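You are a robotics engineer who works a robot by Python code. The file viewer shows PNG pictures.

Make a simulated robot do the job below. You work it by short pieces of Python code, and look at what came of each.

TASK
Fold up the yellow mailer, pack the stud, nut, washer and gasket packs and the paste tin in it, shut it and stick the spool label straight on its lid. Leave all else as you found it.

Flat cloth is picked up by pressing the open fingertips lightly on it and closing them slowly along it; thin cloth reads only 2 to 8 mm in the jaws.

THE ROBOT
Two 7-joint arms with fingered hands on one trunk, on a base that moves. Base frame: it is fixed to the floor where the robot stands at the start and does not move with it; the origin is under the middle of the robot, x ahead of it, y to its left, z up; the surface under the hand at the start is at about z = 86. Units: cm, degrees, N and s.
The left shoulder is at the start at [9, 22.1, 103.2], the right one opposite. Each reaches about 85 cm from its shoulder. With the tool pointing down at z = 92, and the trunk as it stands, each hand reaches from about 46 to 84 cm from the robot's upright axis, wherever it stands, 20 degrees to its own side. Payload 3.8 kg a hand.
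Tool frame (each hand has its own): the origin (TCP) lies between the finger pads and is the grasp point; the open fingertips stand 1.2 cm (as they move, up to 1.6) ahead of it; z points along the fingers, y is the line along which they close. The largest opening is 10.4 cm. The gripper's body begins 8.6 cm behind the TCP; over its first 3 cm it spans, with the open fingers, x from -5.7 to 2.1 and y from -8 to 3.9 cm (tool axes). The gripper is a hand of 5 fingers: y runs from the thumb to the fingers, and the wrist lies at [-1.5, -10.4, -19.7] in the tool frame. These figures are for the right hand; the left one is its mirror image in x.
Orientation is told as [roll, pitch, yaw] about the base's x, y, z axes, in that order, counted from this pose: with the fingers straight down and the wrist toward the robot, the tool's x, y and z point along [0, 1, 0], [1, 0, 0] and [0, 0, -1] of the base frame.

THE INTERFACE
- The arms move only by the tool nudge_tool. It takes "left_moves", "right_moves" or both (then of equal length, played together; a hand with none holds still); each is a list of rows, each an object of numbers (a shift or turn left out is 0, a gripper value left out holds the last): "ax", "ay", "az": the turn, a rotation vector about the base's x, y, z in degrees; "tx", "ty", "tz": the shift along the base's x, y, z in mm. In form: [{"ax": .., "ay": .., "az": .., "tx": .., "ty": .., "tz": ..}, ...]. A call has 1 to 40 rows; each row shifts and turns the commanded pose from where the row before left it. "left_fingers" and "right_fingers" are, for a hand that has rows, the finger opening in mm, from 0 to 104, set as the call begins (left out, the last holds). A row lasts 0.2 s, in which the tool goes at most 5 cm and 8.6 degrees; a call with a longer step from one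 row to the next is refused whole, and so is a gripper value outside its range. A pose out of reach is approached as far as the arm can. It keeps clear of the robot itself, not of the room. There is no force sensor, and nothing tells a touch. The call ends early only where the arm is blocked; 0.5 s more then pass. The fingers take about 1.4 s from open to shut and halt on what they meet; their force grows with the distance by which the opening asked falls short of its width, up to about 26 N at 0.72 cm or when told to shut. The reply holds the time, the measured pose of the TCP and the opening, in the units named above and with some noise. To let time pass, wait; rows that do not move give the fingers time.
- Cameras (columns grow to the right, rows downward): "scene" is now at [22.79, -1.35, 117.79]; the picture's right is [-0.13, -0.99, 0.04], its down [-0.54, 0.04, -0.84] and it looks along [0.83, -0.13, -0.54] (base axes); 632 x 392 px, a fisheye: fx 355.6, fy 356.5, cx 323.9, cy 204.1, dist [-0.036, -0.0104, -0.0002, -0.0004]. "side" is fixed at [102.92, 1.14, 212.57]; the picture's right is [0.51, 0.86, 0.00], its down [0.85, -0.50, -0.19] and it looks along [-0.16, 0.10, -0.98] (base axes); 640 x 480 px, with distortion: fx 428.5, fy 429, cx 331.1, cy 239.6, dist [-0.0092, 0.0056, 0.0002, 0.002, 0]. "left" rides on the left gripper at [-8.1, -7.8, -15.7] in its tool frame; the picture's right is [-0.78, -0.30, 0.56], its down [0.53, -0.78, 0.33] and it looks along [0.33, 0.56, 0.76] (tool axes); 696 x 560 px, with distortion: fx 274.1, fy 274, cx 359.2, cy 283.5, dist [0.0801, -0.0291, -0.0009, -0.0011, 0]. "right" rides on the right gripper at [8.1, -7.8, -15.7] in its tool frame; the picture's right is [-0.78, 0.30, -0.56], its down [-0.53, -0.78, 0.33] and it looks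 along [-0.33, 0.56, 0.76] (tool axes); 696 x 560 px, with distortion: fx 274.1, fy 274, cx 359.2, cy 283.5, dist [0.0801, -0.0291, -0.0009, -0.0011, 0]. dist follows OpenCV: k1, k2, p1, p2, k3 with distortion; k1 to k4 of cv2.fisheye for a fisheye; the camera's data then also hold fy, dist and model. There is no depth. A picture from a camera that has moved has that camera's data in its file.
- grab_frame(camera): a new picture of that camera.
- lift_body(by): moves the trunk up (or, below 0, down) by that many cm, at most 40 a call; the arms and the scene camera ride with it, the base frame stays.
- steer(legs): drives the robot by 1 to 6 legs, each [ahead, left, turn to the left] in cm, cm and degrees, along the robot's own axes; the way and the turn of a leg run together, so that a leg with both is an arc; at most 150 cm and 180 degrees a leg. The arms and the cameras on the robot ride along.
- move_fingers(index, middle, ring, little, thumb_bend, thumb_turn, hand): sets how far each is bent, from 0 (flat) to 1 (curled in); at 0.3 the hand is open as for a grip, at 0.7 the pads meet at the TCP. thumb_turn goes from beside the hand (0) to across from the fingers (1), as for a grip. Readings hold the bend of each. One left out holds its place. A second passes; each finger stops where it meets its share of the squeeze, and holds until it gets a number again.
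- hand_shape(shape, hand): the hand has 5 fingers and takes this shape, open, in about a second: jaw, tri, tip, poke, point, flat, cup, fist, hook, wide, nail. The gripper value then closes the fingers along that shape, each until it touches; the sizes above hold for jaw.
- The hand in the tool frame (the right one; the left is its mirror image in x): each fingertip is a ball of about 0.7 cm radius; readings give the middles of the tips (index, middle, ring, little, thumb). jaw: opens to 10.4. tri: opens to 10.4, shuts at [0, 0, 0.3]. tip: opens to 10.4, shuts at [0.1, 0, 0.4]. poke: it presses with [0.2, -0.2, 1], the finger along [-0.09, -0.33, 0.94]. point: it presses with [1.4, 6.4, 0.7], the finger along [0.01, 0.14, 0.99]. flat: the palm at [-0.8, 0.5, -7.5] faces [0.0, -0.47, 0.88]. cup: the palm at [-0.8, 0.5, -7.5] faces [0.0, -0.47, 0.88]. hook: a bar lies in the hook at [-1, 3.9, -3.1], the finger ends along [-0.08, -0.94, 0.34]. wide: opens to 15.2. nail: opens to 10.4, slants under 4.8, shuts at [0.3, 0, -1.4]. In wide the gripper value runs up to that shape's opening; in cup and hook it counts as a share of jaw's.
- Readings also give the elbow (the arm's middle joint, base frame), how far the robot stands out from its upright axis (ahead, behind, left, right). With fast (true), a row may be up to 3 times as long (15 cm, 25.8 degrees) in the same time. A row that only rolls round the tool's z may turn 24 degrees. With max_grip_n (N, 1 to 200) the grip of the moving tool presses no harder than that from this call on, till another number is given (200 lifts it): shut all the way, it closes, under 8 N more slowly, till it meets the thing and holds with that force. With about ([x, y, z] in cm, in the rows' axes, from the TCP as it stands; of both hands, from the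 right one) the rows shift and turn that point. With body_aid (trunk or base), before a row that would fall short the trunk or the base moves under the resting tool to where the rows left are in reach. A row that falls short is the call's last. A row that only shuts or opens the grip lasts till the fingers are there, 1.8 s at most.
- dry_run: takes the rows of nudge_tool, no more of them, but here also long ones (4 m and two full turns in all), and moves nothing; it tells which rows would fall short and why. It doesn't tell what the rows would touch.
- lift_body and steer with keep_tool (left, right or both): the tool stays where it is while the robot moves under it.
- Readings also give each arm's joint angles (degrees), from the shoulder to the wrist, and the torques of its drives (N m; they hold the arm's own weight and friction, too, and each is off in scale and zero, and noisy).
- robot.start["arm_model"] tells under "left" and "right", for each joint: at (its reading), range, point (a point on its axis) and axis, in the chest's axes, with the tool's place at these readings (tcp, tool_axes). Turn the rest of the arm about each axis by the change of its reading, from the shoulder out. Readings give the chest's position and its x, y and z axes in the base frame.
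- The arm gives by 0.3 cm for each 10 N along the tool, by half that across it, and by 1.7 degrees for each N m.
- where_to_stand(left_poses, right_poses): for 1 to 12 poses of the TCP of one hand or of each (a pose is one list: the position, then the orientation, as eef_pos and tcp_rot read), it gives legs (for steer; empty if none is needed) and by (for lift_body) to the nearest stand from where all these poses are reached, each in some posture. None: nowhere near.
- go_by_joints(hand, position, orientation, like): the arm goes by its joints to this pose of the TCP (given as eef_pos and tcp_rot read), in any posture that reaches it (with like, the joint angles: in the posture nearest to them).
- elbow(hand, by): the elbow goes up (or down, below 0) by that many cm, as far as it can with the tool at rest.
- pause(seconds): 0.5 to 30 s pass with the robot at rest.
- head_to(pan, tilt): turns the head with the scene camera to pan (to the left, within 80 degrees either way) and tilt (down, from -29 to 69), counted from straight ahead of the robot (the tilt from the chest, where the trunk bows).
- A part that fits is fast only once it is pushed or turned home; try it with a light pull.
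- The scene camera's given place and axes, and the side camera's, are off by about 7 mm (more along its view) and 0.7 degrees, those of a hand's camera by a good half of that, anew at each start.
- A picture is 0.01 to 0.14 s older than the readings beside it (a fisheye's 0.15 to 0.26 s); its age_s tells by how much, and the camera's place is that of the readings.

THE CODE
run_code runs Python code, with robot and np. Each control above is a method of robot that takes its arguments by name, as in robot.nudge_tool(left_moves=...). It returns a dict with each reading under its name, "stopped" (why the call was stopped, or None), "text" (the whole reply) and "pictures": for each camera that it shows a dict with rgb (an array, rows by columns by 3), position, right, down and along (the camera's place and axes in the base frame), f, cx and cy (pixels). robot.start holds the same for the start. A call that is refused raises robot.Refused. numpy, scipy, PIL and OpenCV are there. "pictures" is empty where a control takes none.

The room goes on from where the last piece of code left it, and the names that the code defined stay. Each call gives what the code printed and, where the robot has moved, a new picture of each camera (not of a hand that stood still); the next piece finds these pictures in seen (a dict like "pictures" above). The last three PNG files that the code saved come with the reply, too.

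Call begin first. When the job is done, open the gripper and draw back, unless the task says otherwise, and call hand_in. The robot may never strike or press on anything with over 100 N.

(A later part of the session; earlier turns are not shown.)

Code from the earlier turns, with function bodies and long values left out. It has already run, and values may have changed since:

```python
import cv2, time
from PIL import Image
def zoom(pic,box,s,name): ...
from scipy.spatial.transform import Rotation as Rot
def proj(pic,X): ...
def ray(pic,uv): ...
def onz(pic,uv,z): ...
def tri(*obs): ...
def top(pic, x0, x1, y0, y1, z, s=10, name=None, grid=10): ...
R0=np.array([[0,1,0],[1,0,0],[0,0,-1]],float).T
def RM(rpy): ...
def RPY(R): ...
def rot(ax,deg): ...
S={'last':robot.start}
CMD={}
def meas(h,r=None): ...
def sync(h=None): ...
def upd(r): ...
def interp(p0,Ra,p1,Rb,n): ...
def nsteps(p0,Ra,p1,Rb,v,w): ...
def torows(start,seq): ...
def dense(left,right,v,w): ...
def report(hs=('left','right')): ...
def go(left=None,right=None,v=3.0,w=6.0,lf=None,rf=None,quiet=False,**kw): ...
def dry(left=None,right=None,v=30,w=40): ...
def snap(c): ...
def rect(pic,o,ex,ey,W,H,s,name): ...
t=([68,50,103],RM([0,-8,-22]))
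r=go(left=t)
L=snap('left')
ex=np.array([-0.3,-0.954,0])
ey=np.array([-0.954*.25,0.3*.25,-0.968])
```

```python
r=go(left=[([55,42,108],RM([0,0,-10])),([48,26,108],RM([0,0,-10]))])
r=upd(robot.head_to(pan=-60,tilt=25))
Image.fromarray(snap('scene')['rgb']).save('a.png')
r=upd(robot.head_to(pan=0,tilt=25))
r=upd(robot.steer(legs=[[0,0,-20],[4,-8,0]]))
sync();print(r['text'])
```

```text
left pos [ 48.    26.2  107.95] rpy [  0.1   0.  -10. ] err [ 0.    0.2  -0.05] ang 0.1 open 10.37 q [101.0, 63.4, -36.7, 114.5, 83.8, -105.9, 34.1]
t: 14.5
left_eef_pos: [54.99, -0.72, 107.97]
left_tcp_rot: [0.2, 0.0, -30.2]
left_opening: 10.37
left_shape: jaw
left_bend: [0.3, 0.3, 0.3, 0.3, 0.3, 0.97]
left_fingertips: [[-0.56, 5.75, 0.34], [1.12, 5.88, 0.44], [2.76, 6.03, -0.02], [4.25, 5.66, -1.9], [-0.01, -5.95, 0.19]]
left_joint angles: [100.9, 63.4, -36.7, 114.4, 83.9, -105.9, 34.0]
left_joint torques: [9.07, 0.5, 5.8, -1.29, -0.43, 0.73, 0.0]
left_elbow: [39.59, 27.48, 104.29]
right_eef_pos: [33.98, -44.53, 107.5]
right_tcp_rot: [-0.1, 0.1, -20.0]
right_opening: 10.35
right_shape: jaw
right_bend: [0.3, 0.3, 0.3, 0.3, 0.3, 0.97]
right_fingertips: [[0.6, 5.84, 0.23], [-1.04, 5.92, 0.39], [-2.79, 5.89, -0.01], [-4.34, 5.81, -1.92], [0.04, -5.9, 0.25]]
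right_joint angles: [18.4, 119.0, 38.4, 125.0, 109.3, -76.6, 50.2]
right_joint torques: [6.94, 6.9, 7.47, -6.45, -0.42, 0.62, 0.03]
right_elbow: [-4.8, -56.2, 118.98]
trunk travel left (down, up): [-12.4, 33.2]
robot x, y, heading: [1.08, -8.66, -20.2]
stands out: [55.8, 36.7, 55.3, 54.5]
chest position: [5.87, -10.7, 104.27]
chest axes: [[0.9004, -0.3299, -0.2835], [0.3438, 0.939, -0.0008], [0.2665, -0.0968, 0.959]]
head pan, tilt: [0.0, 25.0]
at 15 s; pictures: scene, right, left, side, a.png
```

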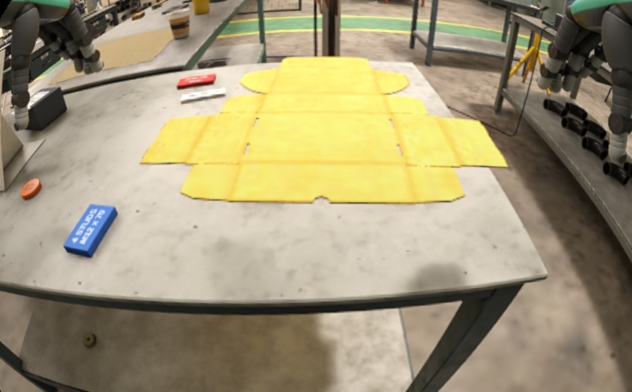

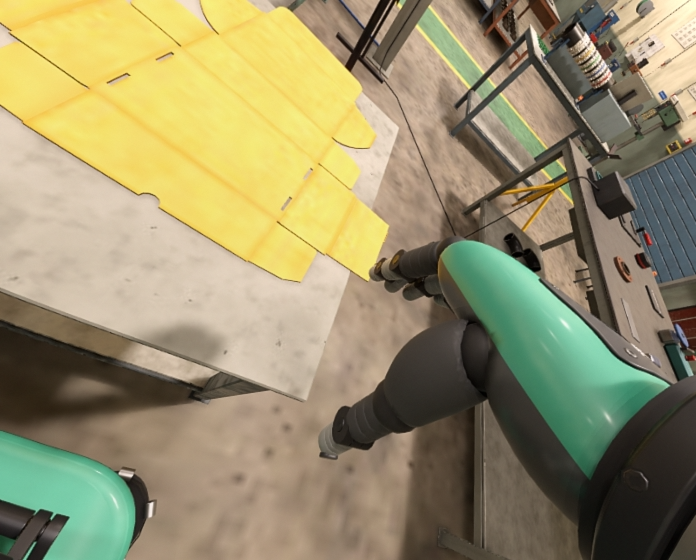

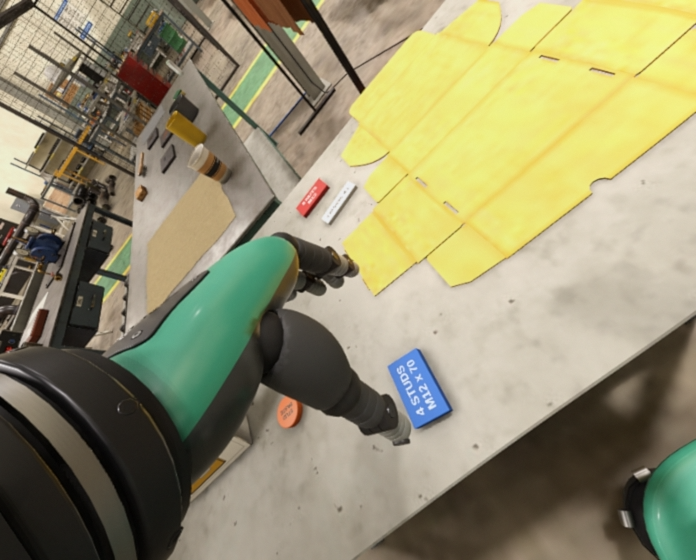

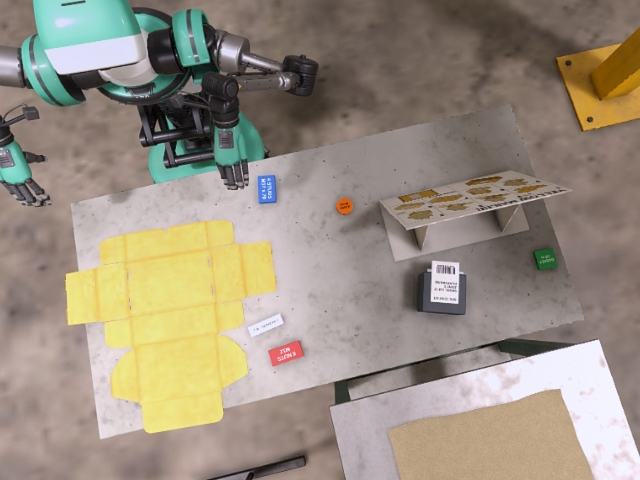

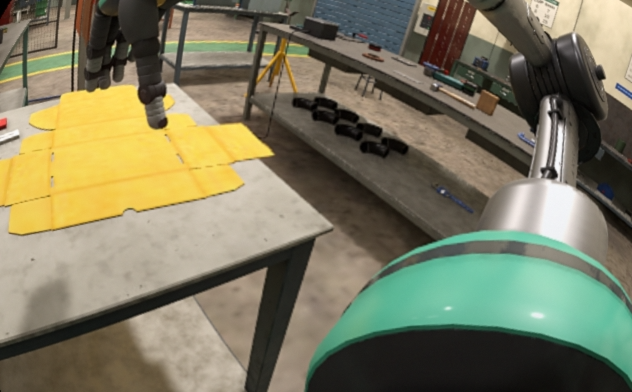

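```python
HD=-17.5
QW=rot([0,0,1],-HD)   # base -> work frame
def meas(h,r=None):
    r=r or S['last']; return QW@np.array(r[h+'_eef_pos'],float),QW@RM(r[h+'_tcp_rot'])
def torows(start,seq):
    rows=[];p,R=start
    for q,Q in seq:
        rv=QW.T@np.degrees(Rot.from_matrix(Q@R.T).as_rotvec());d=QW.T@(q-p)*10
        rows.append(dict(ax=float(rv[0]),ay=float(rv[1]),az=float(rv[2]),tx=float(d[0]),ty=float(d[1]),tz=float(d[2])))
        p,R=q,Q
    return rows
CAL={k:np.zeros(6) for k in ['left','right','scene','side']}
def fix(pic,c,cal=None):
    cal=CAL[c] if cal is None else cal
    o=dict(pic);Rm=np.array([QW@pic[k] for k in ('right','down','along')])
    Rm=Rot.from_matrix(Rm).as_matrix()
    o['position']=QW@pic['position']+Rm.T@cal[:3]
    Rm=Rot.from_rotvec(np.radians(cal[3:])).as_matrix()@Rm
    o['right'],o['down'],o['along']=Rm
    o['raw']=pic;o['cam']=c
    return o
def snap(c,n=1):
    ps=[robot.grab_frame(camera=c)['pictures'][c] for i in range(n)]
    p=dict(ps[-1])
    if n>1:
        p['rgb']=np.mean([q['rgb'] for q in ps],0).round().astype(np.uint8)
        for k in ('position','right','down','along'): p[k]=np.mean([q[k] for q in ps],0)
    return fix(p,c)
sync();report()
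def base(): 
    x,y,h=S['last']['robot x, y, heading']; p=QW@np.array([x,y,0]); return np.array([p[0],p[1],h-HD])
print(base())
V=[snap('side',3),snap('scene',2),snap('left',2),snap('right',2)]
top(V[0],35,130,-50,110,86,7,'a.png');
for tl,tr in [(([58,8,104],RM([0,0,-20])),([58,-26,104],RM([0,0,20]))),
              (([64,8,96],RM([0,15,-35])),([64,-28,96],RM([0,15,35]))),
              (([66,16,104],RM([0,10,10])),([66,-30,104],RM([0,10,-10]))),
              (([66,10,108],RM([-20,10,-50])),([66,-28,108],RM([20,10,50])))]:
    print(dry(left=tl,right=tr)[:200])
```

```text
left pos [ 52.66  15.85 107.97] rpy [  0.2   0.  -12.7] err [0. 0. 0.] ang 0.0 open 10.37 q [100.9, 63.4, -36.7, 114.4, 83.9, -105.9, 34.0]
right pos [ 45.8  -32.25 107.5 ] rpy [-0.1  0.1 -2.5] err [0. 0. 0.] ang 0.0 open 10.35 q [18.4, 119.0, 38.4, 125.0, 109.3, -76.6, 50.2]
[ 3.63 -7.93 -2.7 ]
every row is in reach
left fingertips at the last pose, as now bent (base frame): [[62.0, -13.9, 103.7], [63.1, -12.6, 103.6], [64.3, -11.4, 104.0], [64.9, -10.0, 105.9], [53.1, -6.4, 103.8]]
right fi
every row is in reach
left fingertips at the last pose, as now bent (base frame): [[66.4, -16.5, 94.3], [67.8, -15.5, 94.1], [69.3, -14.6, 94.5], [70.6, -13.9, 96.4], [60.0, -7.2, 97.4]]
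right fingert
every row is in reach
left fingertips at the last pose, as now bent (base frame): [[73.4, -6.0, 102.7], [73.7, -4.4, 102.6], [74.0, -2.7, 103.0], [74.3, -1.2, 104.9], [62.0, -4.0, 104.9]]
right finger
right hand would fall short: row 2 (row 2: joint 2 at its end (1 is at the shoulder); short by 2.4 cm and 6.0 degrees; another posture of the arm reaches the last pose; with body_aid the robot looks f
at 15 s; pictures: scene, side, a.png
```

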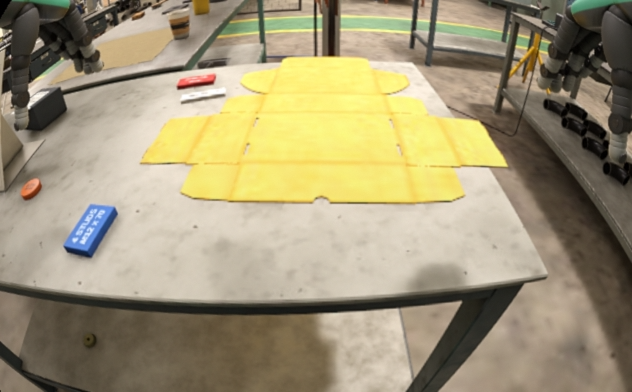

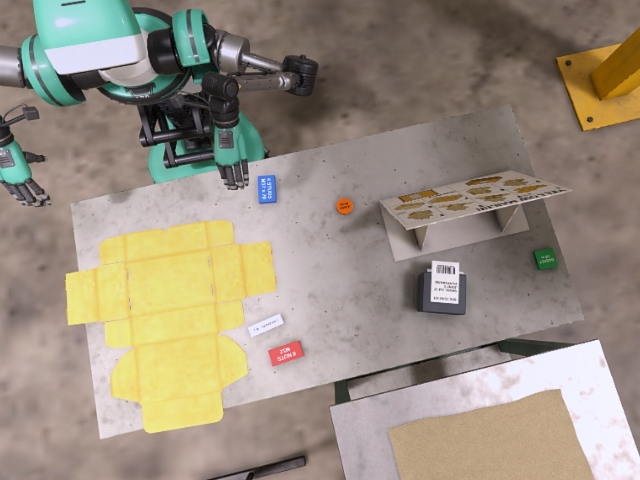

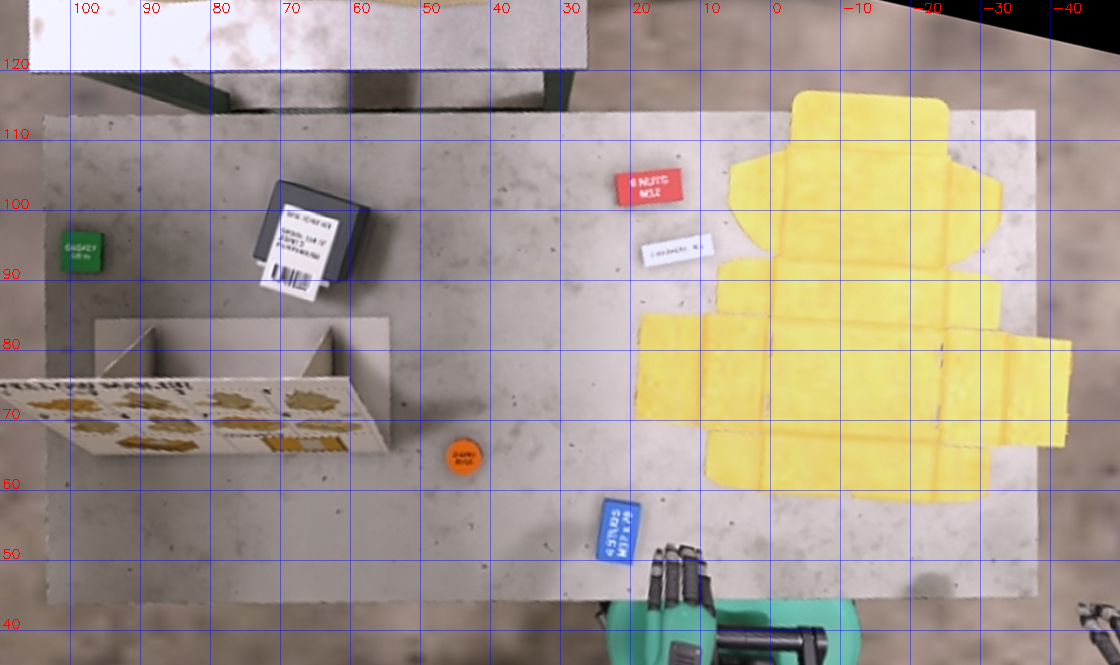

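```python
for tl,tr in [(([58,8,104],RM([0,0,-20])),([58,-26,104],RM([0,0,20]))),
              (([64,8,96],RM([0,15,-35])),([64,-28,96],RM([0,15,35]))),
              (([66,16,104],RM([0,10,10])),([66,-30,104],RM([0,10,-10]))),
              (([60,2,95],RM([15,0,0])),([60,-24,95],RM([-15,0,0]))),
              (([62,12,106],RM([-15,10,-40])),([62,-28,106],RM([15,10,40])))]:
    go(left=tl,right=tr); robot.pause(seconds=0.5)
    V+=[snap('left',2),snap('right',2)]
go(left=([58,20,106],RM([0,0,-15])),right=([58,-36,106],RM([0,0,15])))
for pan,tilt in [(25,15),(-15,35),(0,22)]:
    upd(robot.head_to(pan=pan,tilt=tilt)); robot.pause(seconds=0.5); V.append(snap('scene',2))
V.append(snap('side',3))
ims=[top(v,40,120,-45,35,86,4,None) for v in V[:16]]
Image.fromarray(np.vstack([np.hstack(ims[i*4:i*4+4]) for i in range(4)])).save('a.png')
```

```text
left pos [ 58.16   7.86 104.1 ] rpy [ -0.1   0.  -19.9] err [ 0.16 -0.14  0.1 ] ang 0.1 open 10.37 q [98.8, 50.5, -43.7, 109.3, 75.4, -99.7, 32.4]
right pos [ 58.01 -26.24 104.12] rpy [ 0.3 -0.1 20. ] err [ 0.01 -0.24  0.12] ang 0.3 open 10.37 q [-9.6, 134.1, 46.8, 105.1, 116.1, -55.4, 24.6]
left pos [64.29  7.87 96.09] rpy [ -0.1  14.9 -34.8] err [ 0.29 -0.13  0.09] ang 0.3 open 10.37 q [97.5, 39.7, -51.7, 85.8, 76.1, -99.7, 7.4]
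right pos [ 64.09 -28.25  96.01] rpy [ 0.2 14.9 34.9] err [ 0.09 -0.25  0.01] ang 0.3 open 10.37 q [-35.6, 142.8, 57.7, 80.0, 121.8, -66.7, -4.0]
left pos [ 66.19  15.86 103.97] rpy [-0.   9.9 10.1] err [ 0.19 -0.14 -0.03] ang 0.1 open 10.37 q [107.7, 43.5, -52.9, 82.4, 63.6, -108.3, 39.7]
right pos [ 65.97 -30.22 104.  ] rpy [ 0.  10.  -9.9] err [-0.03 -0.22  0.  ] ang 0.1 open 10.37 q [-30.6, 145.3, 61.9, 76.8, 105.0, -77.3, 43.6]
left pos [60.09  1.79 95.11] rpy [14.8 -0.2 -0.1] err [ 0.09 -0.21  0.11] ang 0.3 open 10.37 q [106.5, 37.3, -70.9, 110.0, 55.1, -106.8, 58.4]
right pos [ 60.22 -24.26  95.01] rpy [-14.7  -0.1   0. ] err [ 0.22 -0.26  0.01] ang 0.3 open 10.37 q [-32.0, 142.7, 62.1, 109.2, 80.2, -74.4, 62.9]
left pos [ 62.02  11.86 106.  ] rpy [-15.4   9.8 -40.2] err [ 0.02 -0.14  0.  ] ang 0.5 open 10.37 q [108.5, 44.2, -50.4, 73.6, 96.1, -103.6, 2.8]
right pos [ 62.16 -28.2  106.03] rpy [15.3  9.9 40.3] err [ 0.16 -0.2   0.03] ang 0.4 open 10.37 q [-42.6, 139.6, 79.5, 67.2, 127.1, -84.1, -7.1]
left pos [ 58.05  19.93 106.16] rpy [  0.    0.  -15.2] err [ 0.05 -0.07  0.16] ang 0.2 open 10.37 q [102.9, 67.7, -46.8, 104.6, 84.2, -94.9, 21.2]
right pos [ 58.12 -36.28 106.1 ] rpy [ 0.1 -0.2 15.1] err [ 0.12 -0.28  0.1 ] ang 0.2 open 10.37 q [-30.5, 116.0, 74.9, 100.9, 100.6, -74.9, 20.2]
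at 35 s; pictures: scene, right, left, side, a.png
```

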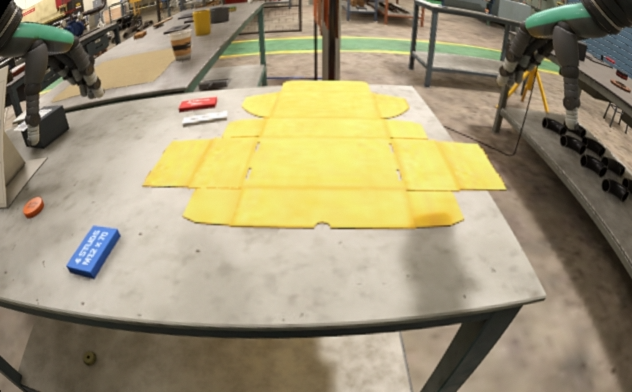

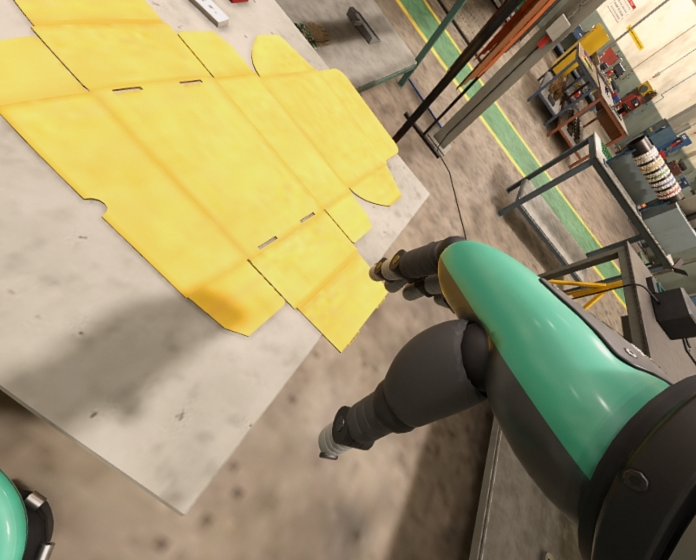

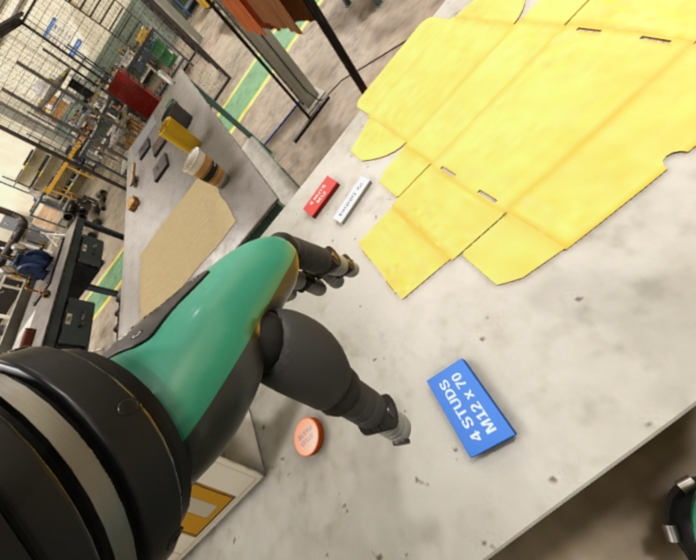

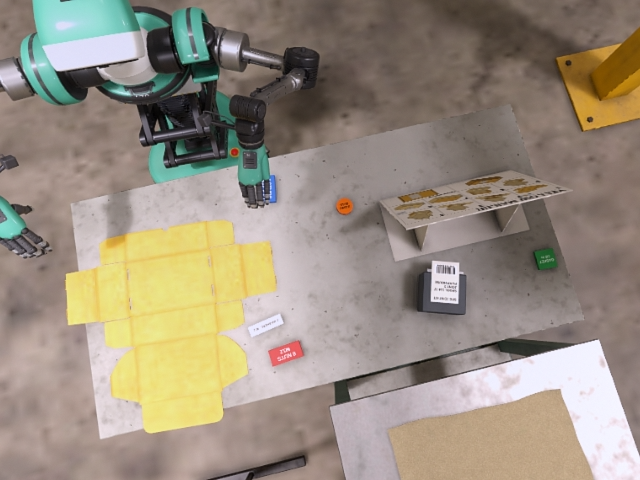

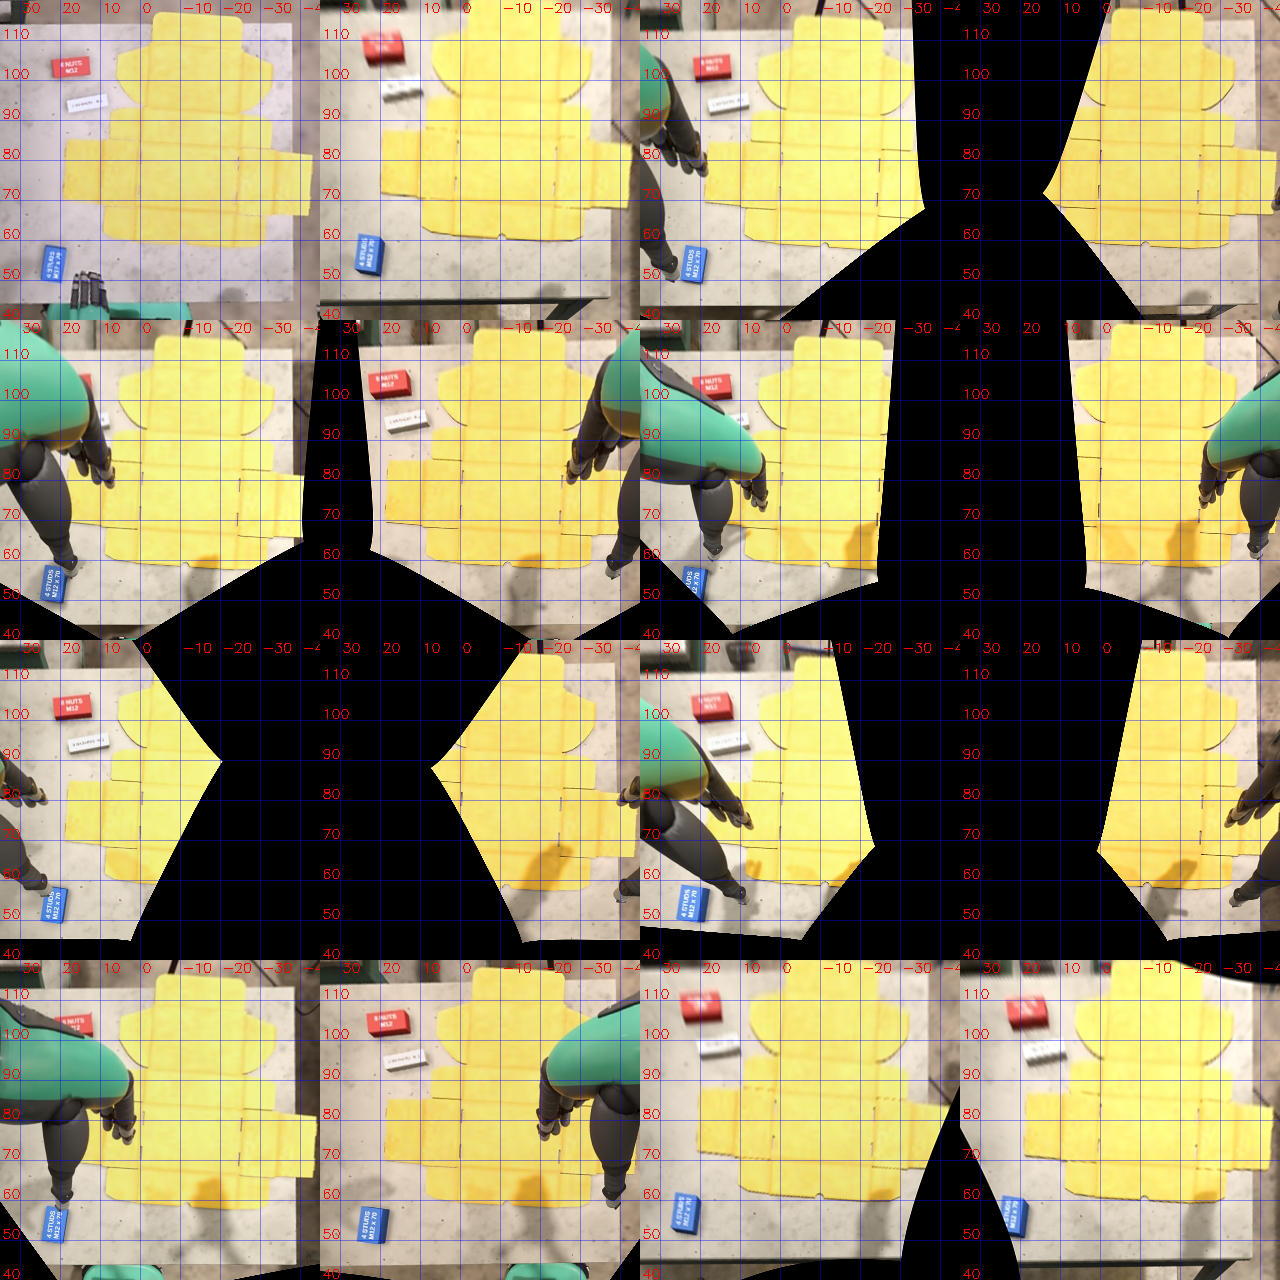

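```python
from scipy.optimize import least_squares
X0,X1,Y0,Y1,SC=40,122,-48,36,8
def gray(im):
    g=im.astype(np.float32); g=0.3*g[...,0]+0.3*g[...,1]+0.4*g[...,2]
    return g
def matches(V,z,srch=4.0):
    T=[top(v,X0,X1,Y0,Y1,z,SC,None,0) for v in V]
    G=[cv2.GaussianBlur(gray(t),(0,0),1.0) for t in T]
    G=[g-cv2.GaussianBlur(g,(0,0),12) for g in G]
    tracks=[];hw=20;sr=int(srch*SC)
    used=np.zeros(G[0].shape,np.uint8)
    for ref in [4,5,12,13]:
        t=T[ref].astype(int)
        ok=((t[...,0]>150)&(t[...,1]>140)&(abs(t[...,0]-t[...,1])<40)).astype(np.uint8)
        ok=cv2.morphologyEx(ok,cv2.MORPH_CLOSE,np.ones((9,9)))
        ok=cv2.erode(ok,np.ones((2*hw+5,2*hw+5)));ok[used>0]=0
        pts=cv2.goodFeaturesToTrack(G[ref],80,0.004,20,mask=ok,blockSize=9)
        if pts is None: continue
        for j,i in pts.reshape(-1,2).astype(int):
            if min(i,j)<hw+1 or i>G[0].shape[0]-hw-2 or j>G[0].shape[1]-hw-2: continue
            tp=G[ref][i-hw:i+hw+1,j-hw:j+hw+1];tr=[]
            for k,g in enumerate(G):
                a0=max(0,i-hw-sr);b0=max(0,j-hw-sr)
                m=cv2.matchTemplate(g[a0:i+hw+sr+1,b0:j+hw+sr+1],tp,cv2.TM_CCOEFF_NORMED)
                a,b=np.unravel_index(m.argmax(),m.shape)
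                if m[a,b]<0.75 or a in(0,m.shape[0]-1) or b in (0,m.shape[1]-1): continue
                da=0.5*(m[a-1,b]-m[a+1,b])/(m[a-1,b]-2*m[a,b]+m[a+1,b]);db=0.5*(m[a,b-1]-m[a,b+1])/(m[a,b-1]-2*m[a,b]+m[a,b+1])
                X=[X1-(a0+a+da+hw)/SC,Y1-(b0+b+db+hw)/SC,z]
                tr.append((k,proj(V[k],X)[0]))
            if len(tr)>=5:
                tracks.append((np.array([X1-i/SC,Y1-j/SC,z]),tr,T[ref][i-3:i+4,j-3:j+4,2].mean()<165));cv2.circle(used,(int(j),int(i)),20,1,-1)
    return tracks
cams=['left','right','scene','side']
def bundle(V,tracks):
    n=len(tracks);nv=len(V)
    ob=[[(ti,uv) for ti,t in enumerate(tracks) for kk,uv in t[1] if kk==k] for k in range(nv)]
    sig={'left':(.4,.4),'right':(.4,.4),'scene':(.7,.7),'side':(.7,.7)}
    def res(x):
        cal=x[:24].reshape(4,6);zt=x[24];pv=x[25:25+6*nv].reshape(nv,6);Xs=x[25+6*nv:].reshape(n,3);out=[]
        for k,v in enumerate(V):
            if not ob[k]: continue
            p=fix(v['raw'],v['cam'],cal[cams.index(v['cam'])]+pv[k])
            e=proj(p,Xs[[o[0] for o in ob[k]]])-np.array([o[1] for o in ob[k]])
            e=np.clip(e,-50,50)/0.6; nn=np.linalg.norm(e,axis=1,keepdims=True)
            out.append((e/(1+(nn/2)**2)**0.4).ravel())
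        for i,c in enumerate(cams): out+= [cal[i,:3]/sig[c][0],cal[i,3:]/sig[c][1]]
        out+=[(pv[:,:3]/0.06).ravel(),(pv[:,3:]/0.1).ravel(),(Xs[:,2]-zt)/0.15]
        return np.concatenate(out)
    x=np.r_[np.concatenate([CAL[c] for c in cams]),tracks[0][0][2],np.zeros(6*nv),np.concatenate([t[0] for t in tracks])]
    s=least_squares(res,x,max_nfev=40)
    x=s.x;print('cost',s.cost,len(s.fun),[len(o) for o in ob])
    C=np.linalg.inv(s.jac.T@s.jac);sd=np.sqrt(np.diag(C))
    print(x[:24].reshape(4,6),'\nsd',sd[:25],'\nzt',x[24]);return x
t0=time.time()
tk=matches(V,86);print(len(tk))
xb=bundle(V,tk);print(time.time()-t0)
```

```text
209
cost 2817.8466346539976 5105 [149, 150, 138, 115, 144, 147, 101, 103, 106, 107, 101, 101, 154, 162, 150, 160, 153, 141]
[[-0.21 -0.12 -0.19  0.12  0.21  0.11]
 [-0.41 -0.53  0.4   0.21  0.18 -0.42]
 [ 0.43  0.3  -1.61  0.89 -0.37  0.01]
 [ 0.27  0.45 -0.08 -0.27  0.26  0.05]] 
sd [0.08 0.07 0.09 0.07 0.06 0.08 0.09 0.07 0.08 0.07 0.06 0.08 0.08 0.1  0.09 0.06 0.09 0.08 0.28 0.26 0.26 0.12 0.14 0.12 0.1 ] 
zt 86.03194740237163
165.29816222190857
at 35 s; pictures: none, as the robot has not moved
```

```python
for i,c in enumerate(cams): CAL[c]=xb[6*i:6*i+6].copy()
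nv=len(V);pv=xb[25:25+6*nv].reshape(nv,6);Xs=xb[25+6*nv:].reshape(-1,3)
yel=np.array([t[2] for t in tk])
print('yellow z',np.median(Xs[yel,2]),yel.sum(),'table z',np.median(Xs[~yel,2]))
print(pv)
V2=[fix(v['raw'],v['cam'],CAL[v['cam']]+pv[k]) for k,v in enumerate(V)]
V=[fix(v['raw'],v['cam']) for v in V]
ims=np.array([top(V2[k],54,122,-45,25,86.1,16,None,0) for k in [4,5,12,13,17]])
top(V2[13],54,122,-45,25,86.1,16,'a.png',5);top(V2[12],54,122,-45,25,86.1,16,'b.png',5);
Image.fromarray(cv2.resize(V[11]['rgb'],None,fx=1.8,fy=1.8,interpolation=cv2.INTER_CUBIC)).save('c.png')
```

```text
yellow z 86.06875714544428 124 table z 85.95085884451831
[[ 0.    0.   -0.   -0.    0.    0.01]
 [ 0.11 -0.04  0.06  0.06 -0.   -0.05]
 [ 0.04 -0.15  0.08 -0.05 -0.02 -0.  ]
 [ 0.04  0.09  0.05  0.12 -0.05  0.07]
 [ 0.01 -0.03 -0.01 -0.    0.03  0.06]
 [-0.01 -0.06  0.08 -0.06 -0.   -0.06]
 [-0.01  0.02  0.02  0.02  0.04 -0.03]
 [-0.06  0.04 -0.06  0.06  0.11  0.04]
 [-0.01 -0.01 -0.05 -0.02 -0.05 -0.03]
 [ 0.03 -0.03  0.01 -0.02 -0.08  0.04]
 [-0.02  0.03 -0.06 -0.01  0.01 -0.09]
 [-0.01 -0.03 -0.1  -0.06  0.02 -0.02]
 [-0.01  0.14  0.02  0.08  0.01  0.1 ]
 [ 0.01 -0.02  0.03 -0.02  0.01 -0.09]
 [-0.07  0.03 -0.   -0.02 -0.02  0.01]
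 [ 0.    0.01 -0.02 -0.02  0.02  0.02]
 [-0.04  0.01 -0.04  0.   -0.01  0.02]
 [-0.    0.   -0.   -0.    0.   -0.  ]]
at 35 s; pictures: a.png, b.png, c.png
```

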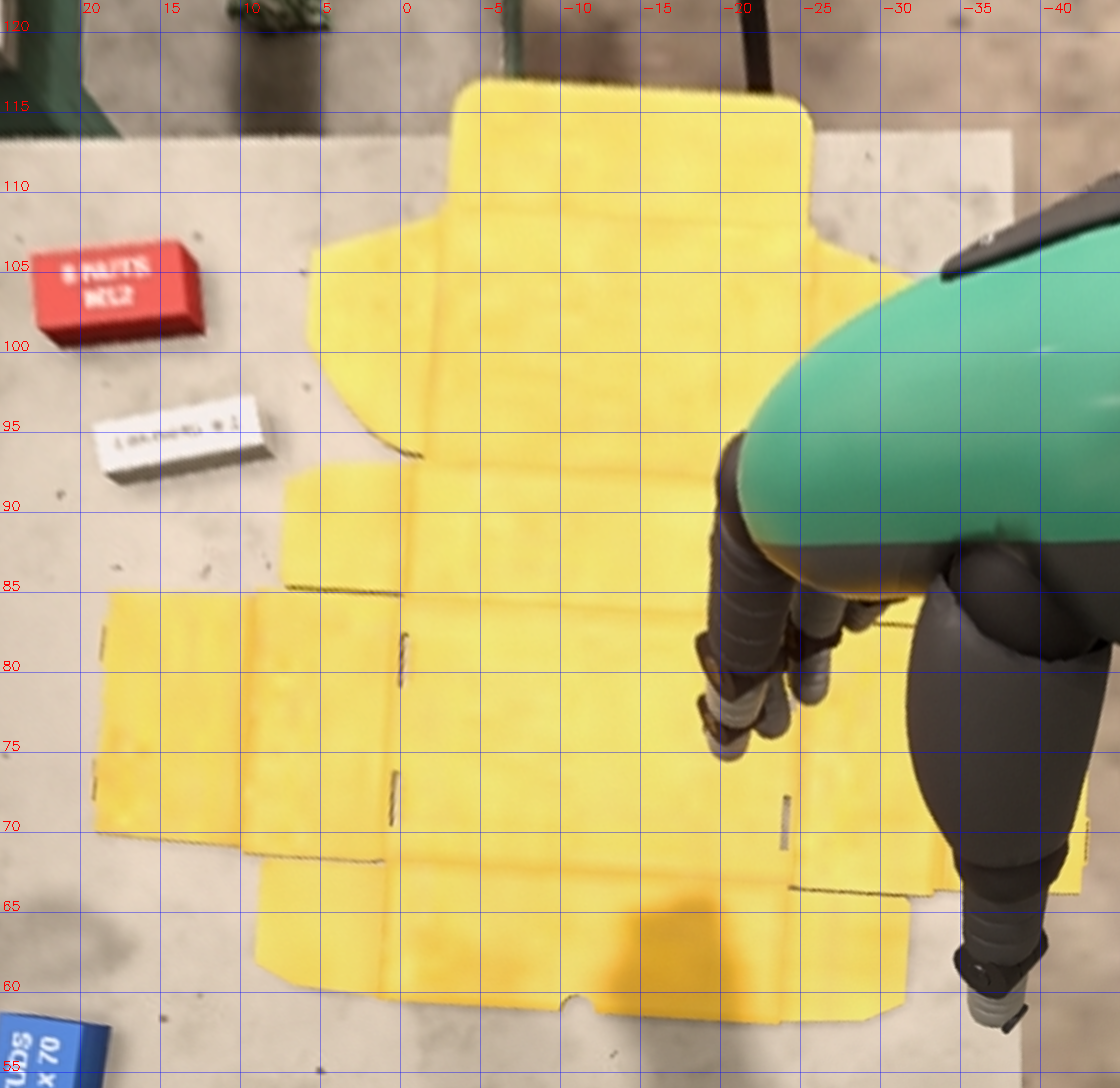

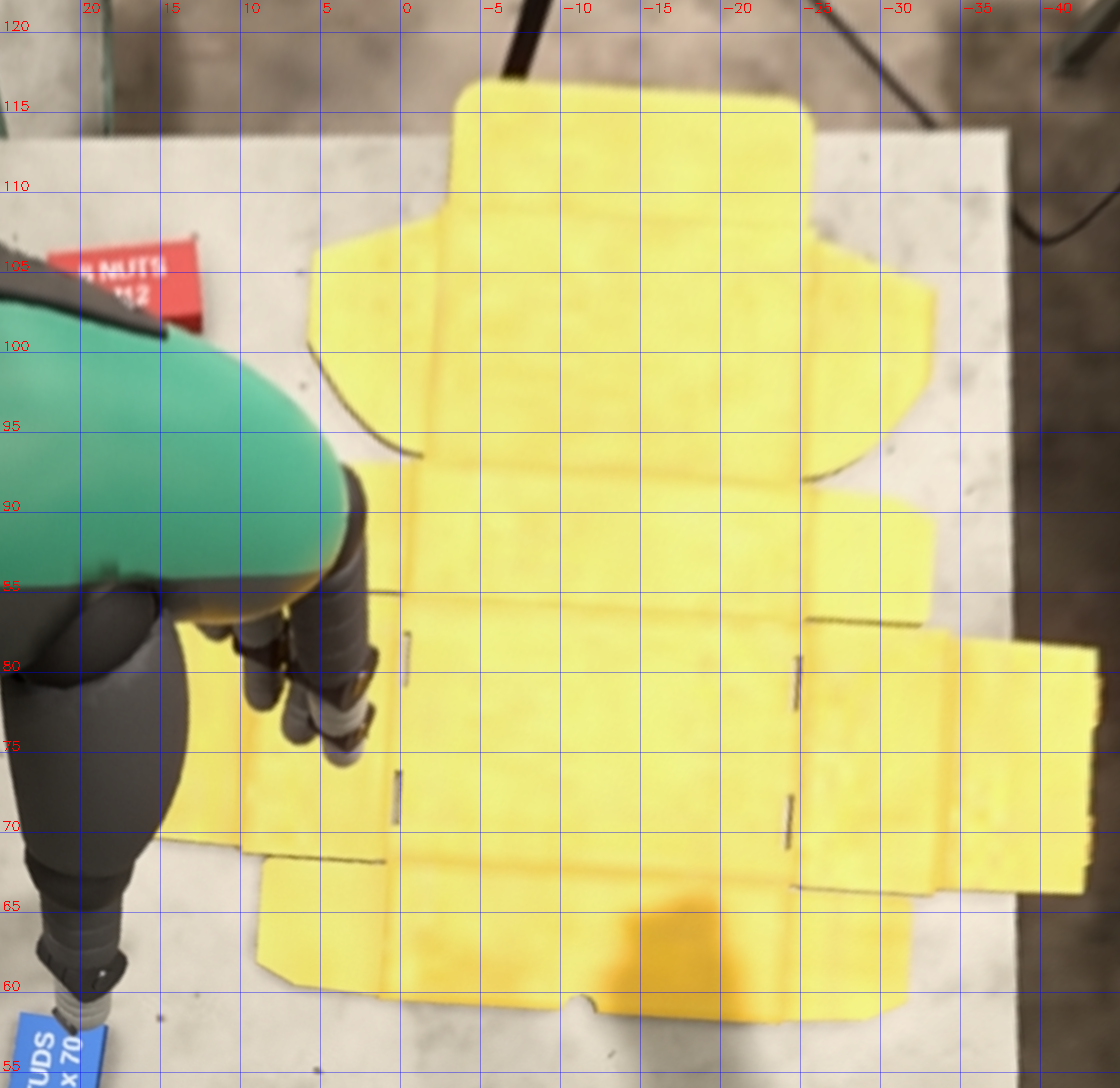

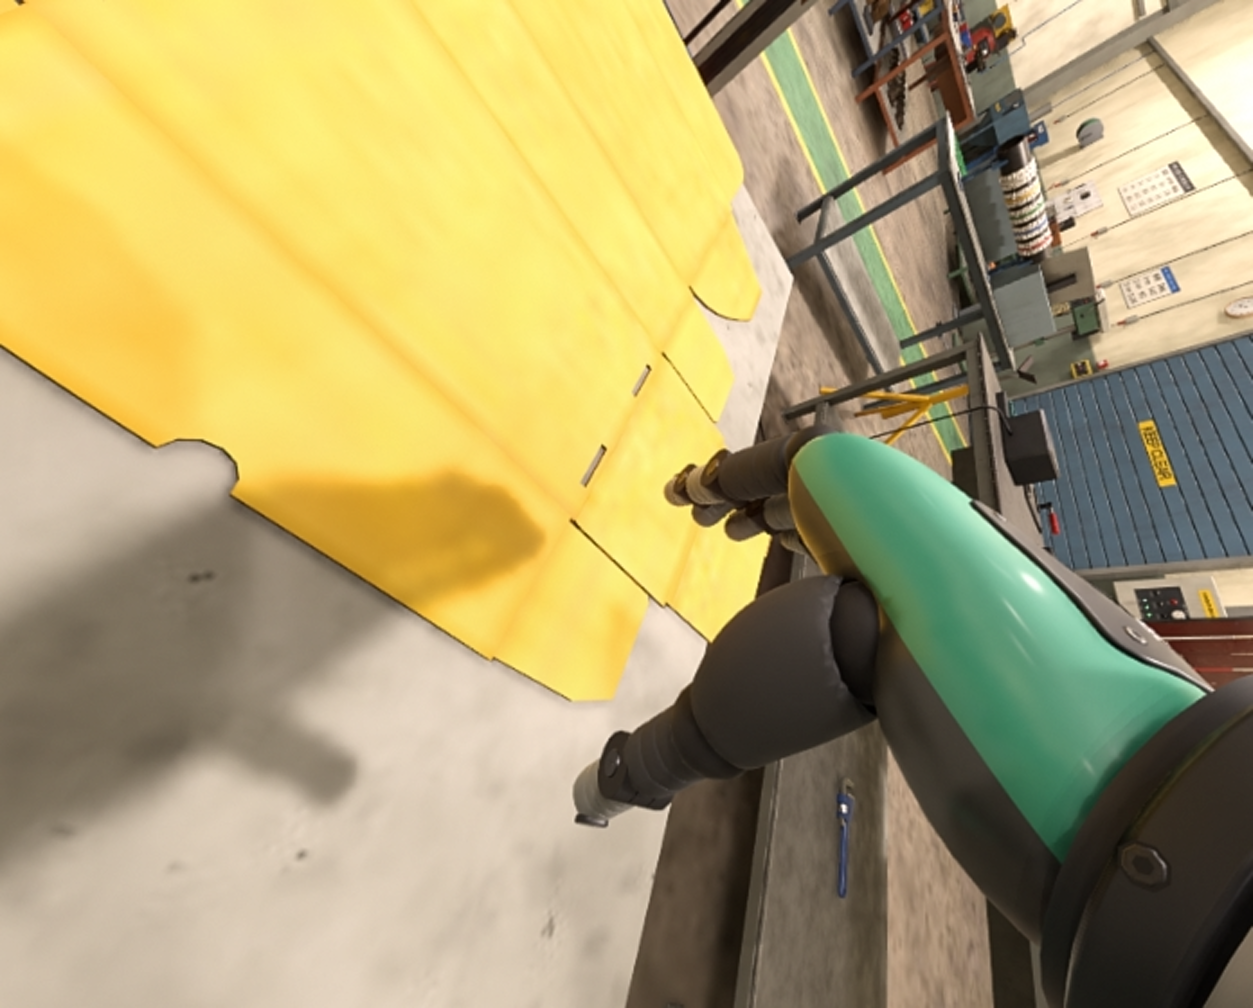

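```python
print(dry(left=([56,16,98],RM([0,-10,-50])),right=([62,-22,106],RM([0,0,0]))))
go(left=([56,16,98],RM([0,-10,-50])),right=([62,-22,106],RM([0,0,0])))
def toolview(pic,h,x=0.5,s=14):
    p,R=meas(h)
    im=rect(pic,p+R@np.array([x,14,-22]),-R[:,1],R[:,2],30,26,s,None).copy()
    for y in range(-15,15,5):
        j=int((14-y)*s);cv2.line(im,(j,0),(j,im.shape[0]),(0,0,255),1);cv2.putText(im,str(y),(j+2,12),0,.45,(255,0,0),1)
    for z in range(-20,5,5):
        i=int((z+22)*s);cv2.line(im,(0,i),(im.shape[1],i),(0,0,255),1);cv2.putText(im,str(z),(2,i-2),0,.45,(255,0,0),1)
    return im
ims=[]
for sh in ['jaw','poke','point','flat','hook','nail']:
    r=upd(robot.hand_shape(shape=sh,hand='right'));print(sh,r['right_bend'],r['right_fingertips'])
    ims.append(toolview(snap('left'),'right'))
Image.fromarray(np.vstack([np.hstack(ims[:3]),np.hstack(ims[3:])])).save('a.png')
```

```text
every row is in reach
left fingertips at the last pose, as now bent (base frame): [[60.0, -7.2, 98.8], [61.6, -6.7, 98.7], [63.2, -6.1, 99.1], [64.3, -4.9, 100.9], [56.1, 3.7, 96.8]]
right fingertips at the last pose, as now bent (base frame): [[58.3, -41.1, 105.7], [57.9, -42.7, 105.6], [57.4, -44.4, 106.0], [56.7, -45.7, 107.9], [47.0, -38.1, 105.8]]
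left pos [56.01 15.93 97.89] rpy [  0.   -9.8 -49.9] err [ 0.01 -0.07 -0.11] ang 0.2 open 10.37 q [89.6, 81.7, -49.5, 112.5, 109.6, -67.4, -16.0]
right pos [ 62.18 -22.24 106.  ] rpy [-0.2 -0.4 -0.3] err [ 0.18 -0.24  0.  ] ang 0.5 open 10.37 q [-28.8, 142.2, 71.7, 94.6, 95.5, -74.6, 53.2]
jaw [0.3, 0.3, 0.3, 0.3, 0.3, 0.97] [[0.6, 5.84, 0.23], [-1.04, 5.92, 0.39], [-2.79, 5.89, -0.01], [-4.34, 5.81, -1.92], [0.04, -5.9, 0.25]]
poke [0.61, 0.91, 0.93, 0.92, 0.0, 0.09] [[-0.02, 1.18, 0.62], [-0.91, -0.27, -4.44], [-2.44, -0.69, -5.23], [-3.96, -0.97, -5.61], [3.61, 3.9, -2.98]]
point [0.27, 0.98, 0.97, 0.96, 0.96, 0.57] [[1.47, 6.5, -0.01], [-1.02, -0.73, -5.51], [-2.51, -1.12, -5.81], [-3.71, -0.98, -6.12], [1.94, 3.25, -2.67]]
flat [0.01, 0.04, 0.05, 0.14, 0.34, 0.28] [[1.22, 9.53, -2.3], [-1.19, 10.11, -1.34], [-3.33, 9.19, -1.94], [-5.27, 6.8, -2.75], [4.1, 5.59, -4.85]]
hook [0.56, 0.5, 0.54, 0.61, 0.75, 0.13] [[0.81, 3.5, -1.58], [-1.13, 3.87, -0.97], [-2.81, 3.43, -1.48], [-4.7, 2.64, -2.81], [4.78, 5.01, -4.29]]
nail [0.32, 0.91, 0.94, 0.94, 0.34, 0.92] [[0.07, 5.74, 0.19], [-1.0, -0.29, -4.42], [-2.51, -0.7, -5.31], [-3.84, -0.82, -5.77], [0.69, -5.51, 0.35]]
at 44 s; pictures: scene, right, left, side, a.png
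```

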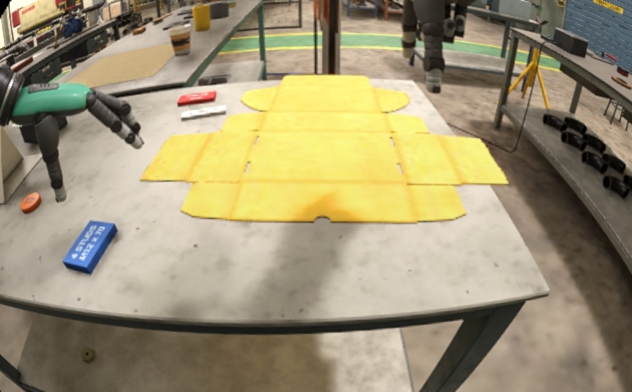

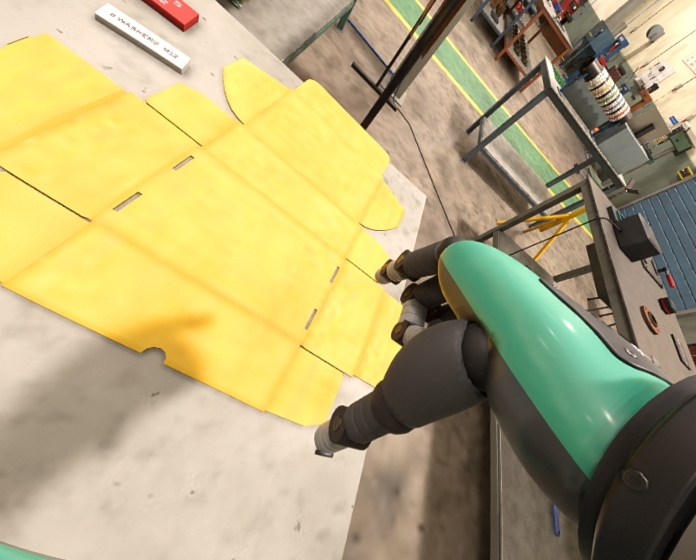

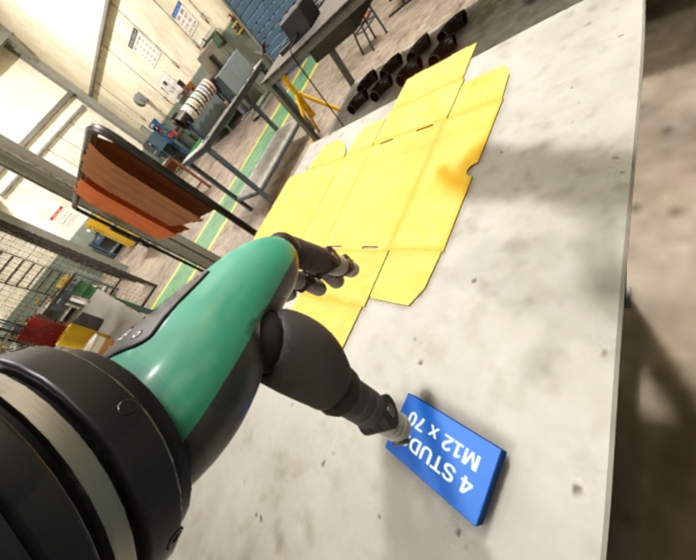

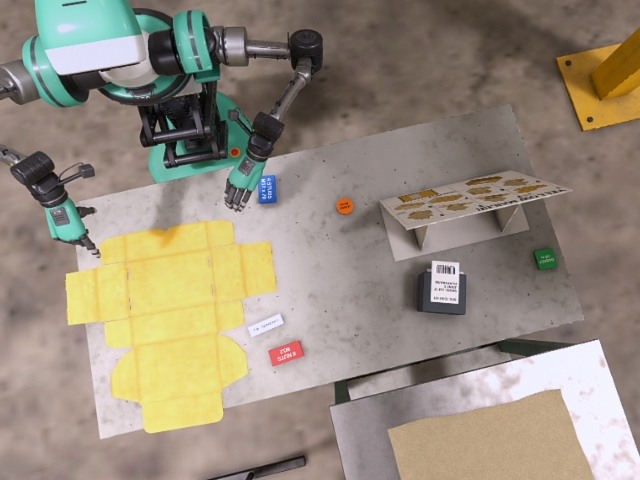

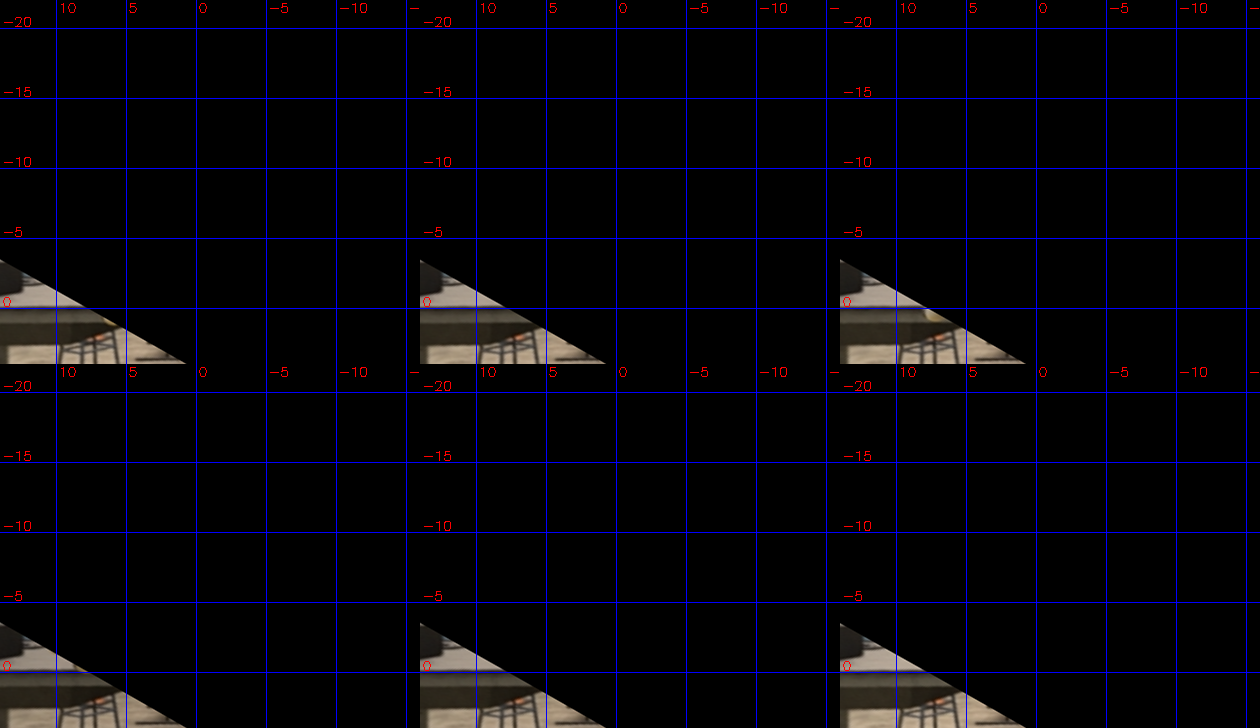

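```python
def byj(h,p,R,like=None):
    a=dict(hand=h,position=[float(x) for x in QW.T@np.array(p,float)],orientation=[float(x) for x in RPY(QW.T@R)])
    if like is not None:a['like']=[float(x) for x in like]
    r=upd(robot.go_by_joints(**a));CMD[h]=(np.array(p,float),R);report([h]);return r
upd(robot.hand_shape(shape='jaw',hand='right'))
go(right=([58,-38,108],RM([0,0,15])))
byj('right',[58,-38,108],RM([0,0,15]),[100,60,-45,104,84,-95,21])
go(left=([60,-3,100],RM([0,0,-70])))
upd(robot.head_to(pan=10,tilt=10))
ims=[]
for sh in ['jaw','poke','point','flat','hook','nail']:
    r=upd(robot.hand_shape(shape=sh,hand='left'));r=upd(robot.pause(seconds=1));print(sh,r['left_bend'],r['left_fingertips'])
    ims.append(toolview(snap('scene'),'left',-0.5))
Image.fromarray(np.vstack([np.hstack(ims[:3]),np.hstack(ims[3:])])).save('a.png')
```

```text
right pos [ 58.17 -38.17 108.06] rpy [ 0.3  0.1 15.1] err [ 0.17 -0.17  0.06] ang 0.3 open 9.62 q [-27.3, 116.6, 73.8, 96.4, 103.3, -77.4, 16.3]
right pos [ 57.98 -38.11 107.89] rpy [ 0.1  0.2 14.8] err [-0.02 -0.11 -0.11] ang 0.3 open 9.62 q [112.0, 60.0, -54.6, 96.9, 85.4, -94.8, 18.2]
left pos [ 60.16  -3.06 100.09] rpy [  0.1   0.  -70. ] err [ 0.16 -0.06  0.09] ang 0.1 open 10.37 q [103.0, 37.9, -56.9, 90.8, 96.8, -85.2, -13.9]
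jaw [0.3, 0.3, 0.3, 0.3, 0.3, 0.97] [[-0.56, 5.75, 0.34], [1.12, 5.88, 0.44], [2.76, 6.03, -0.02], [4.25, 5.66, -1.9], [-0.01, -5.95, 0.19]]
poke [0.71, 0.93, 0.95, 0.96, 1.0, 1.0] [[-0.25, 0.11, 0.31], [0.91, -0.4, -4.72], [2.46, -0.75, -5.53], [3.65, -0.81, -6.26], [-0.69, -0.39, -4.17]]
point [0.28, 1.0, 1.0, 1.0, 0.99, 0.87] [[-1.44, 6.31, -0.07], [0.97, -0.72, -5.72], [2.52, -0.87, -6.3], [3.73, -1.01, -6.71], [-1.83, 3.12, -2.67]]
flat [0.0, 0.0, 0.0, 0.01, 0.7, 0.0] [[-1.24, 9.78, -2.46], [1.12, 10.66, -1.91], [3.2, 9.69, -2.27], [5.46, 7.45, -3.54], [-3.99, 5.63, -4.78]]
hook [0.59, 0.53, 0.57, 0.68, 0.76, 0.14] [[-0.81, 3.33, -1.6], [1.09, 3.67, -0.96], [2.81, 3.24, -1.61], [4.71, 2.06, -3.02], [-4.89, 4.83, -4.18]]
nail [0.33, 0.93, 0.95, 0.96, 0.35, 0.97] [[-0.15, 5.43, 0.44], [0.86, -0.42, -4.72], [2.52, -0.67, -5.6], [3.64, -0.77, -6.15], [-0.1, -5.83, 0.12]]
at 73 s; pictures: scene, right, left, side, a.png
```

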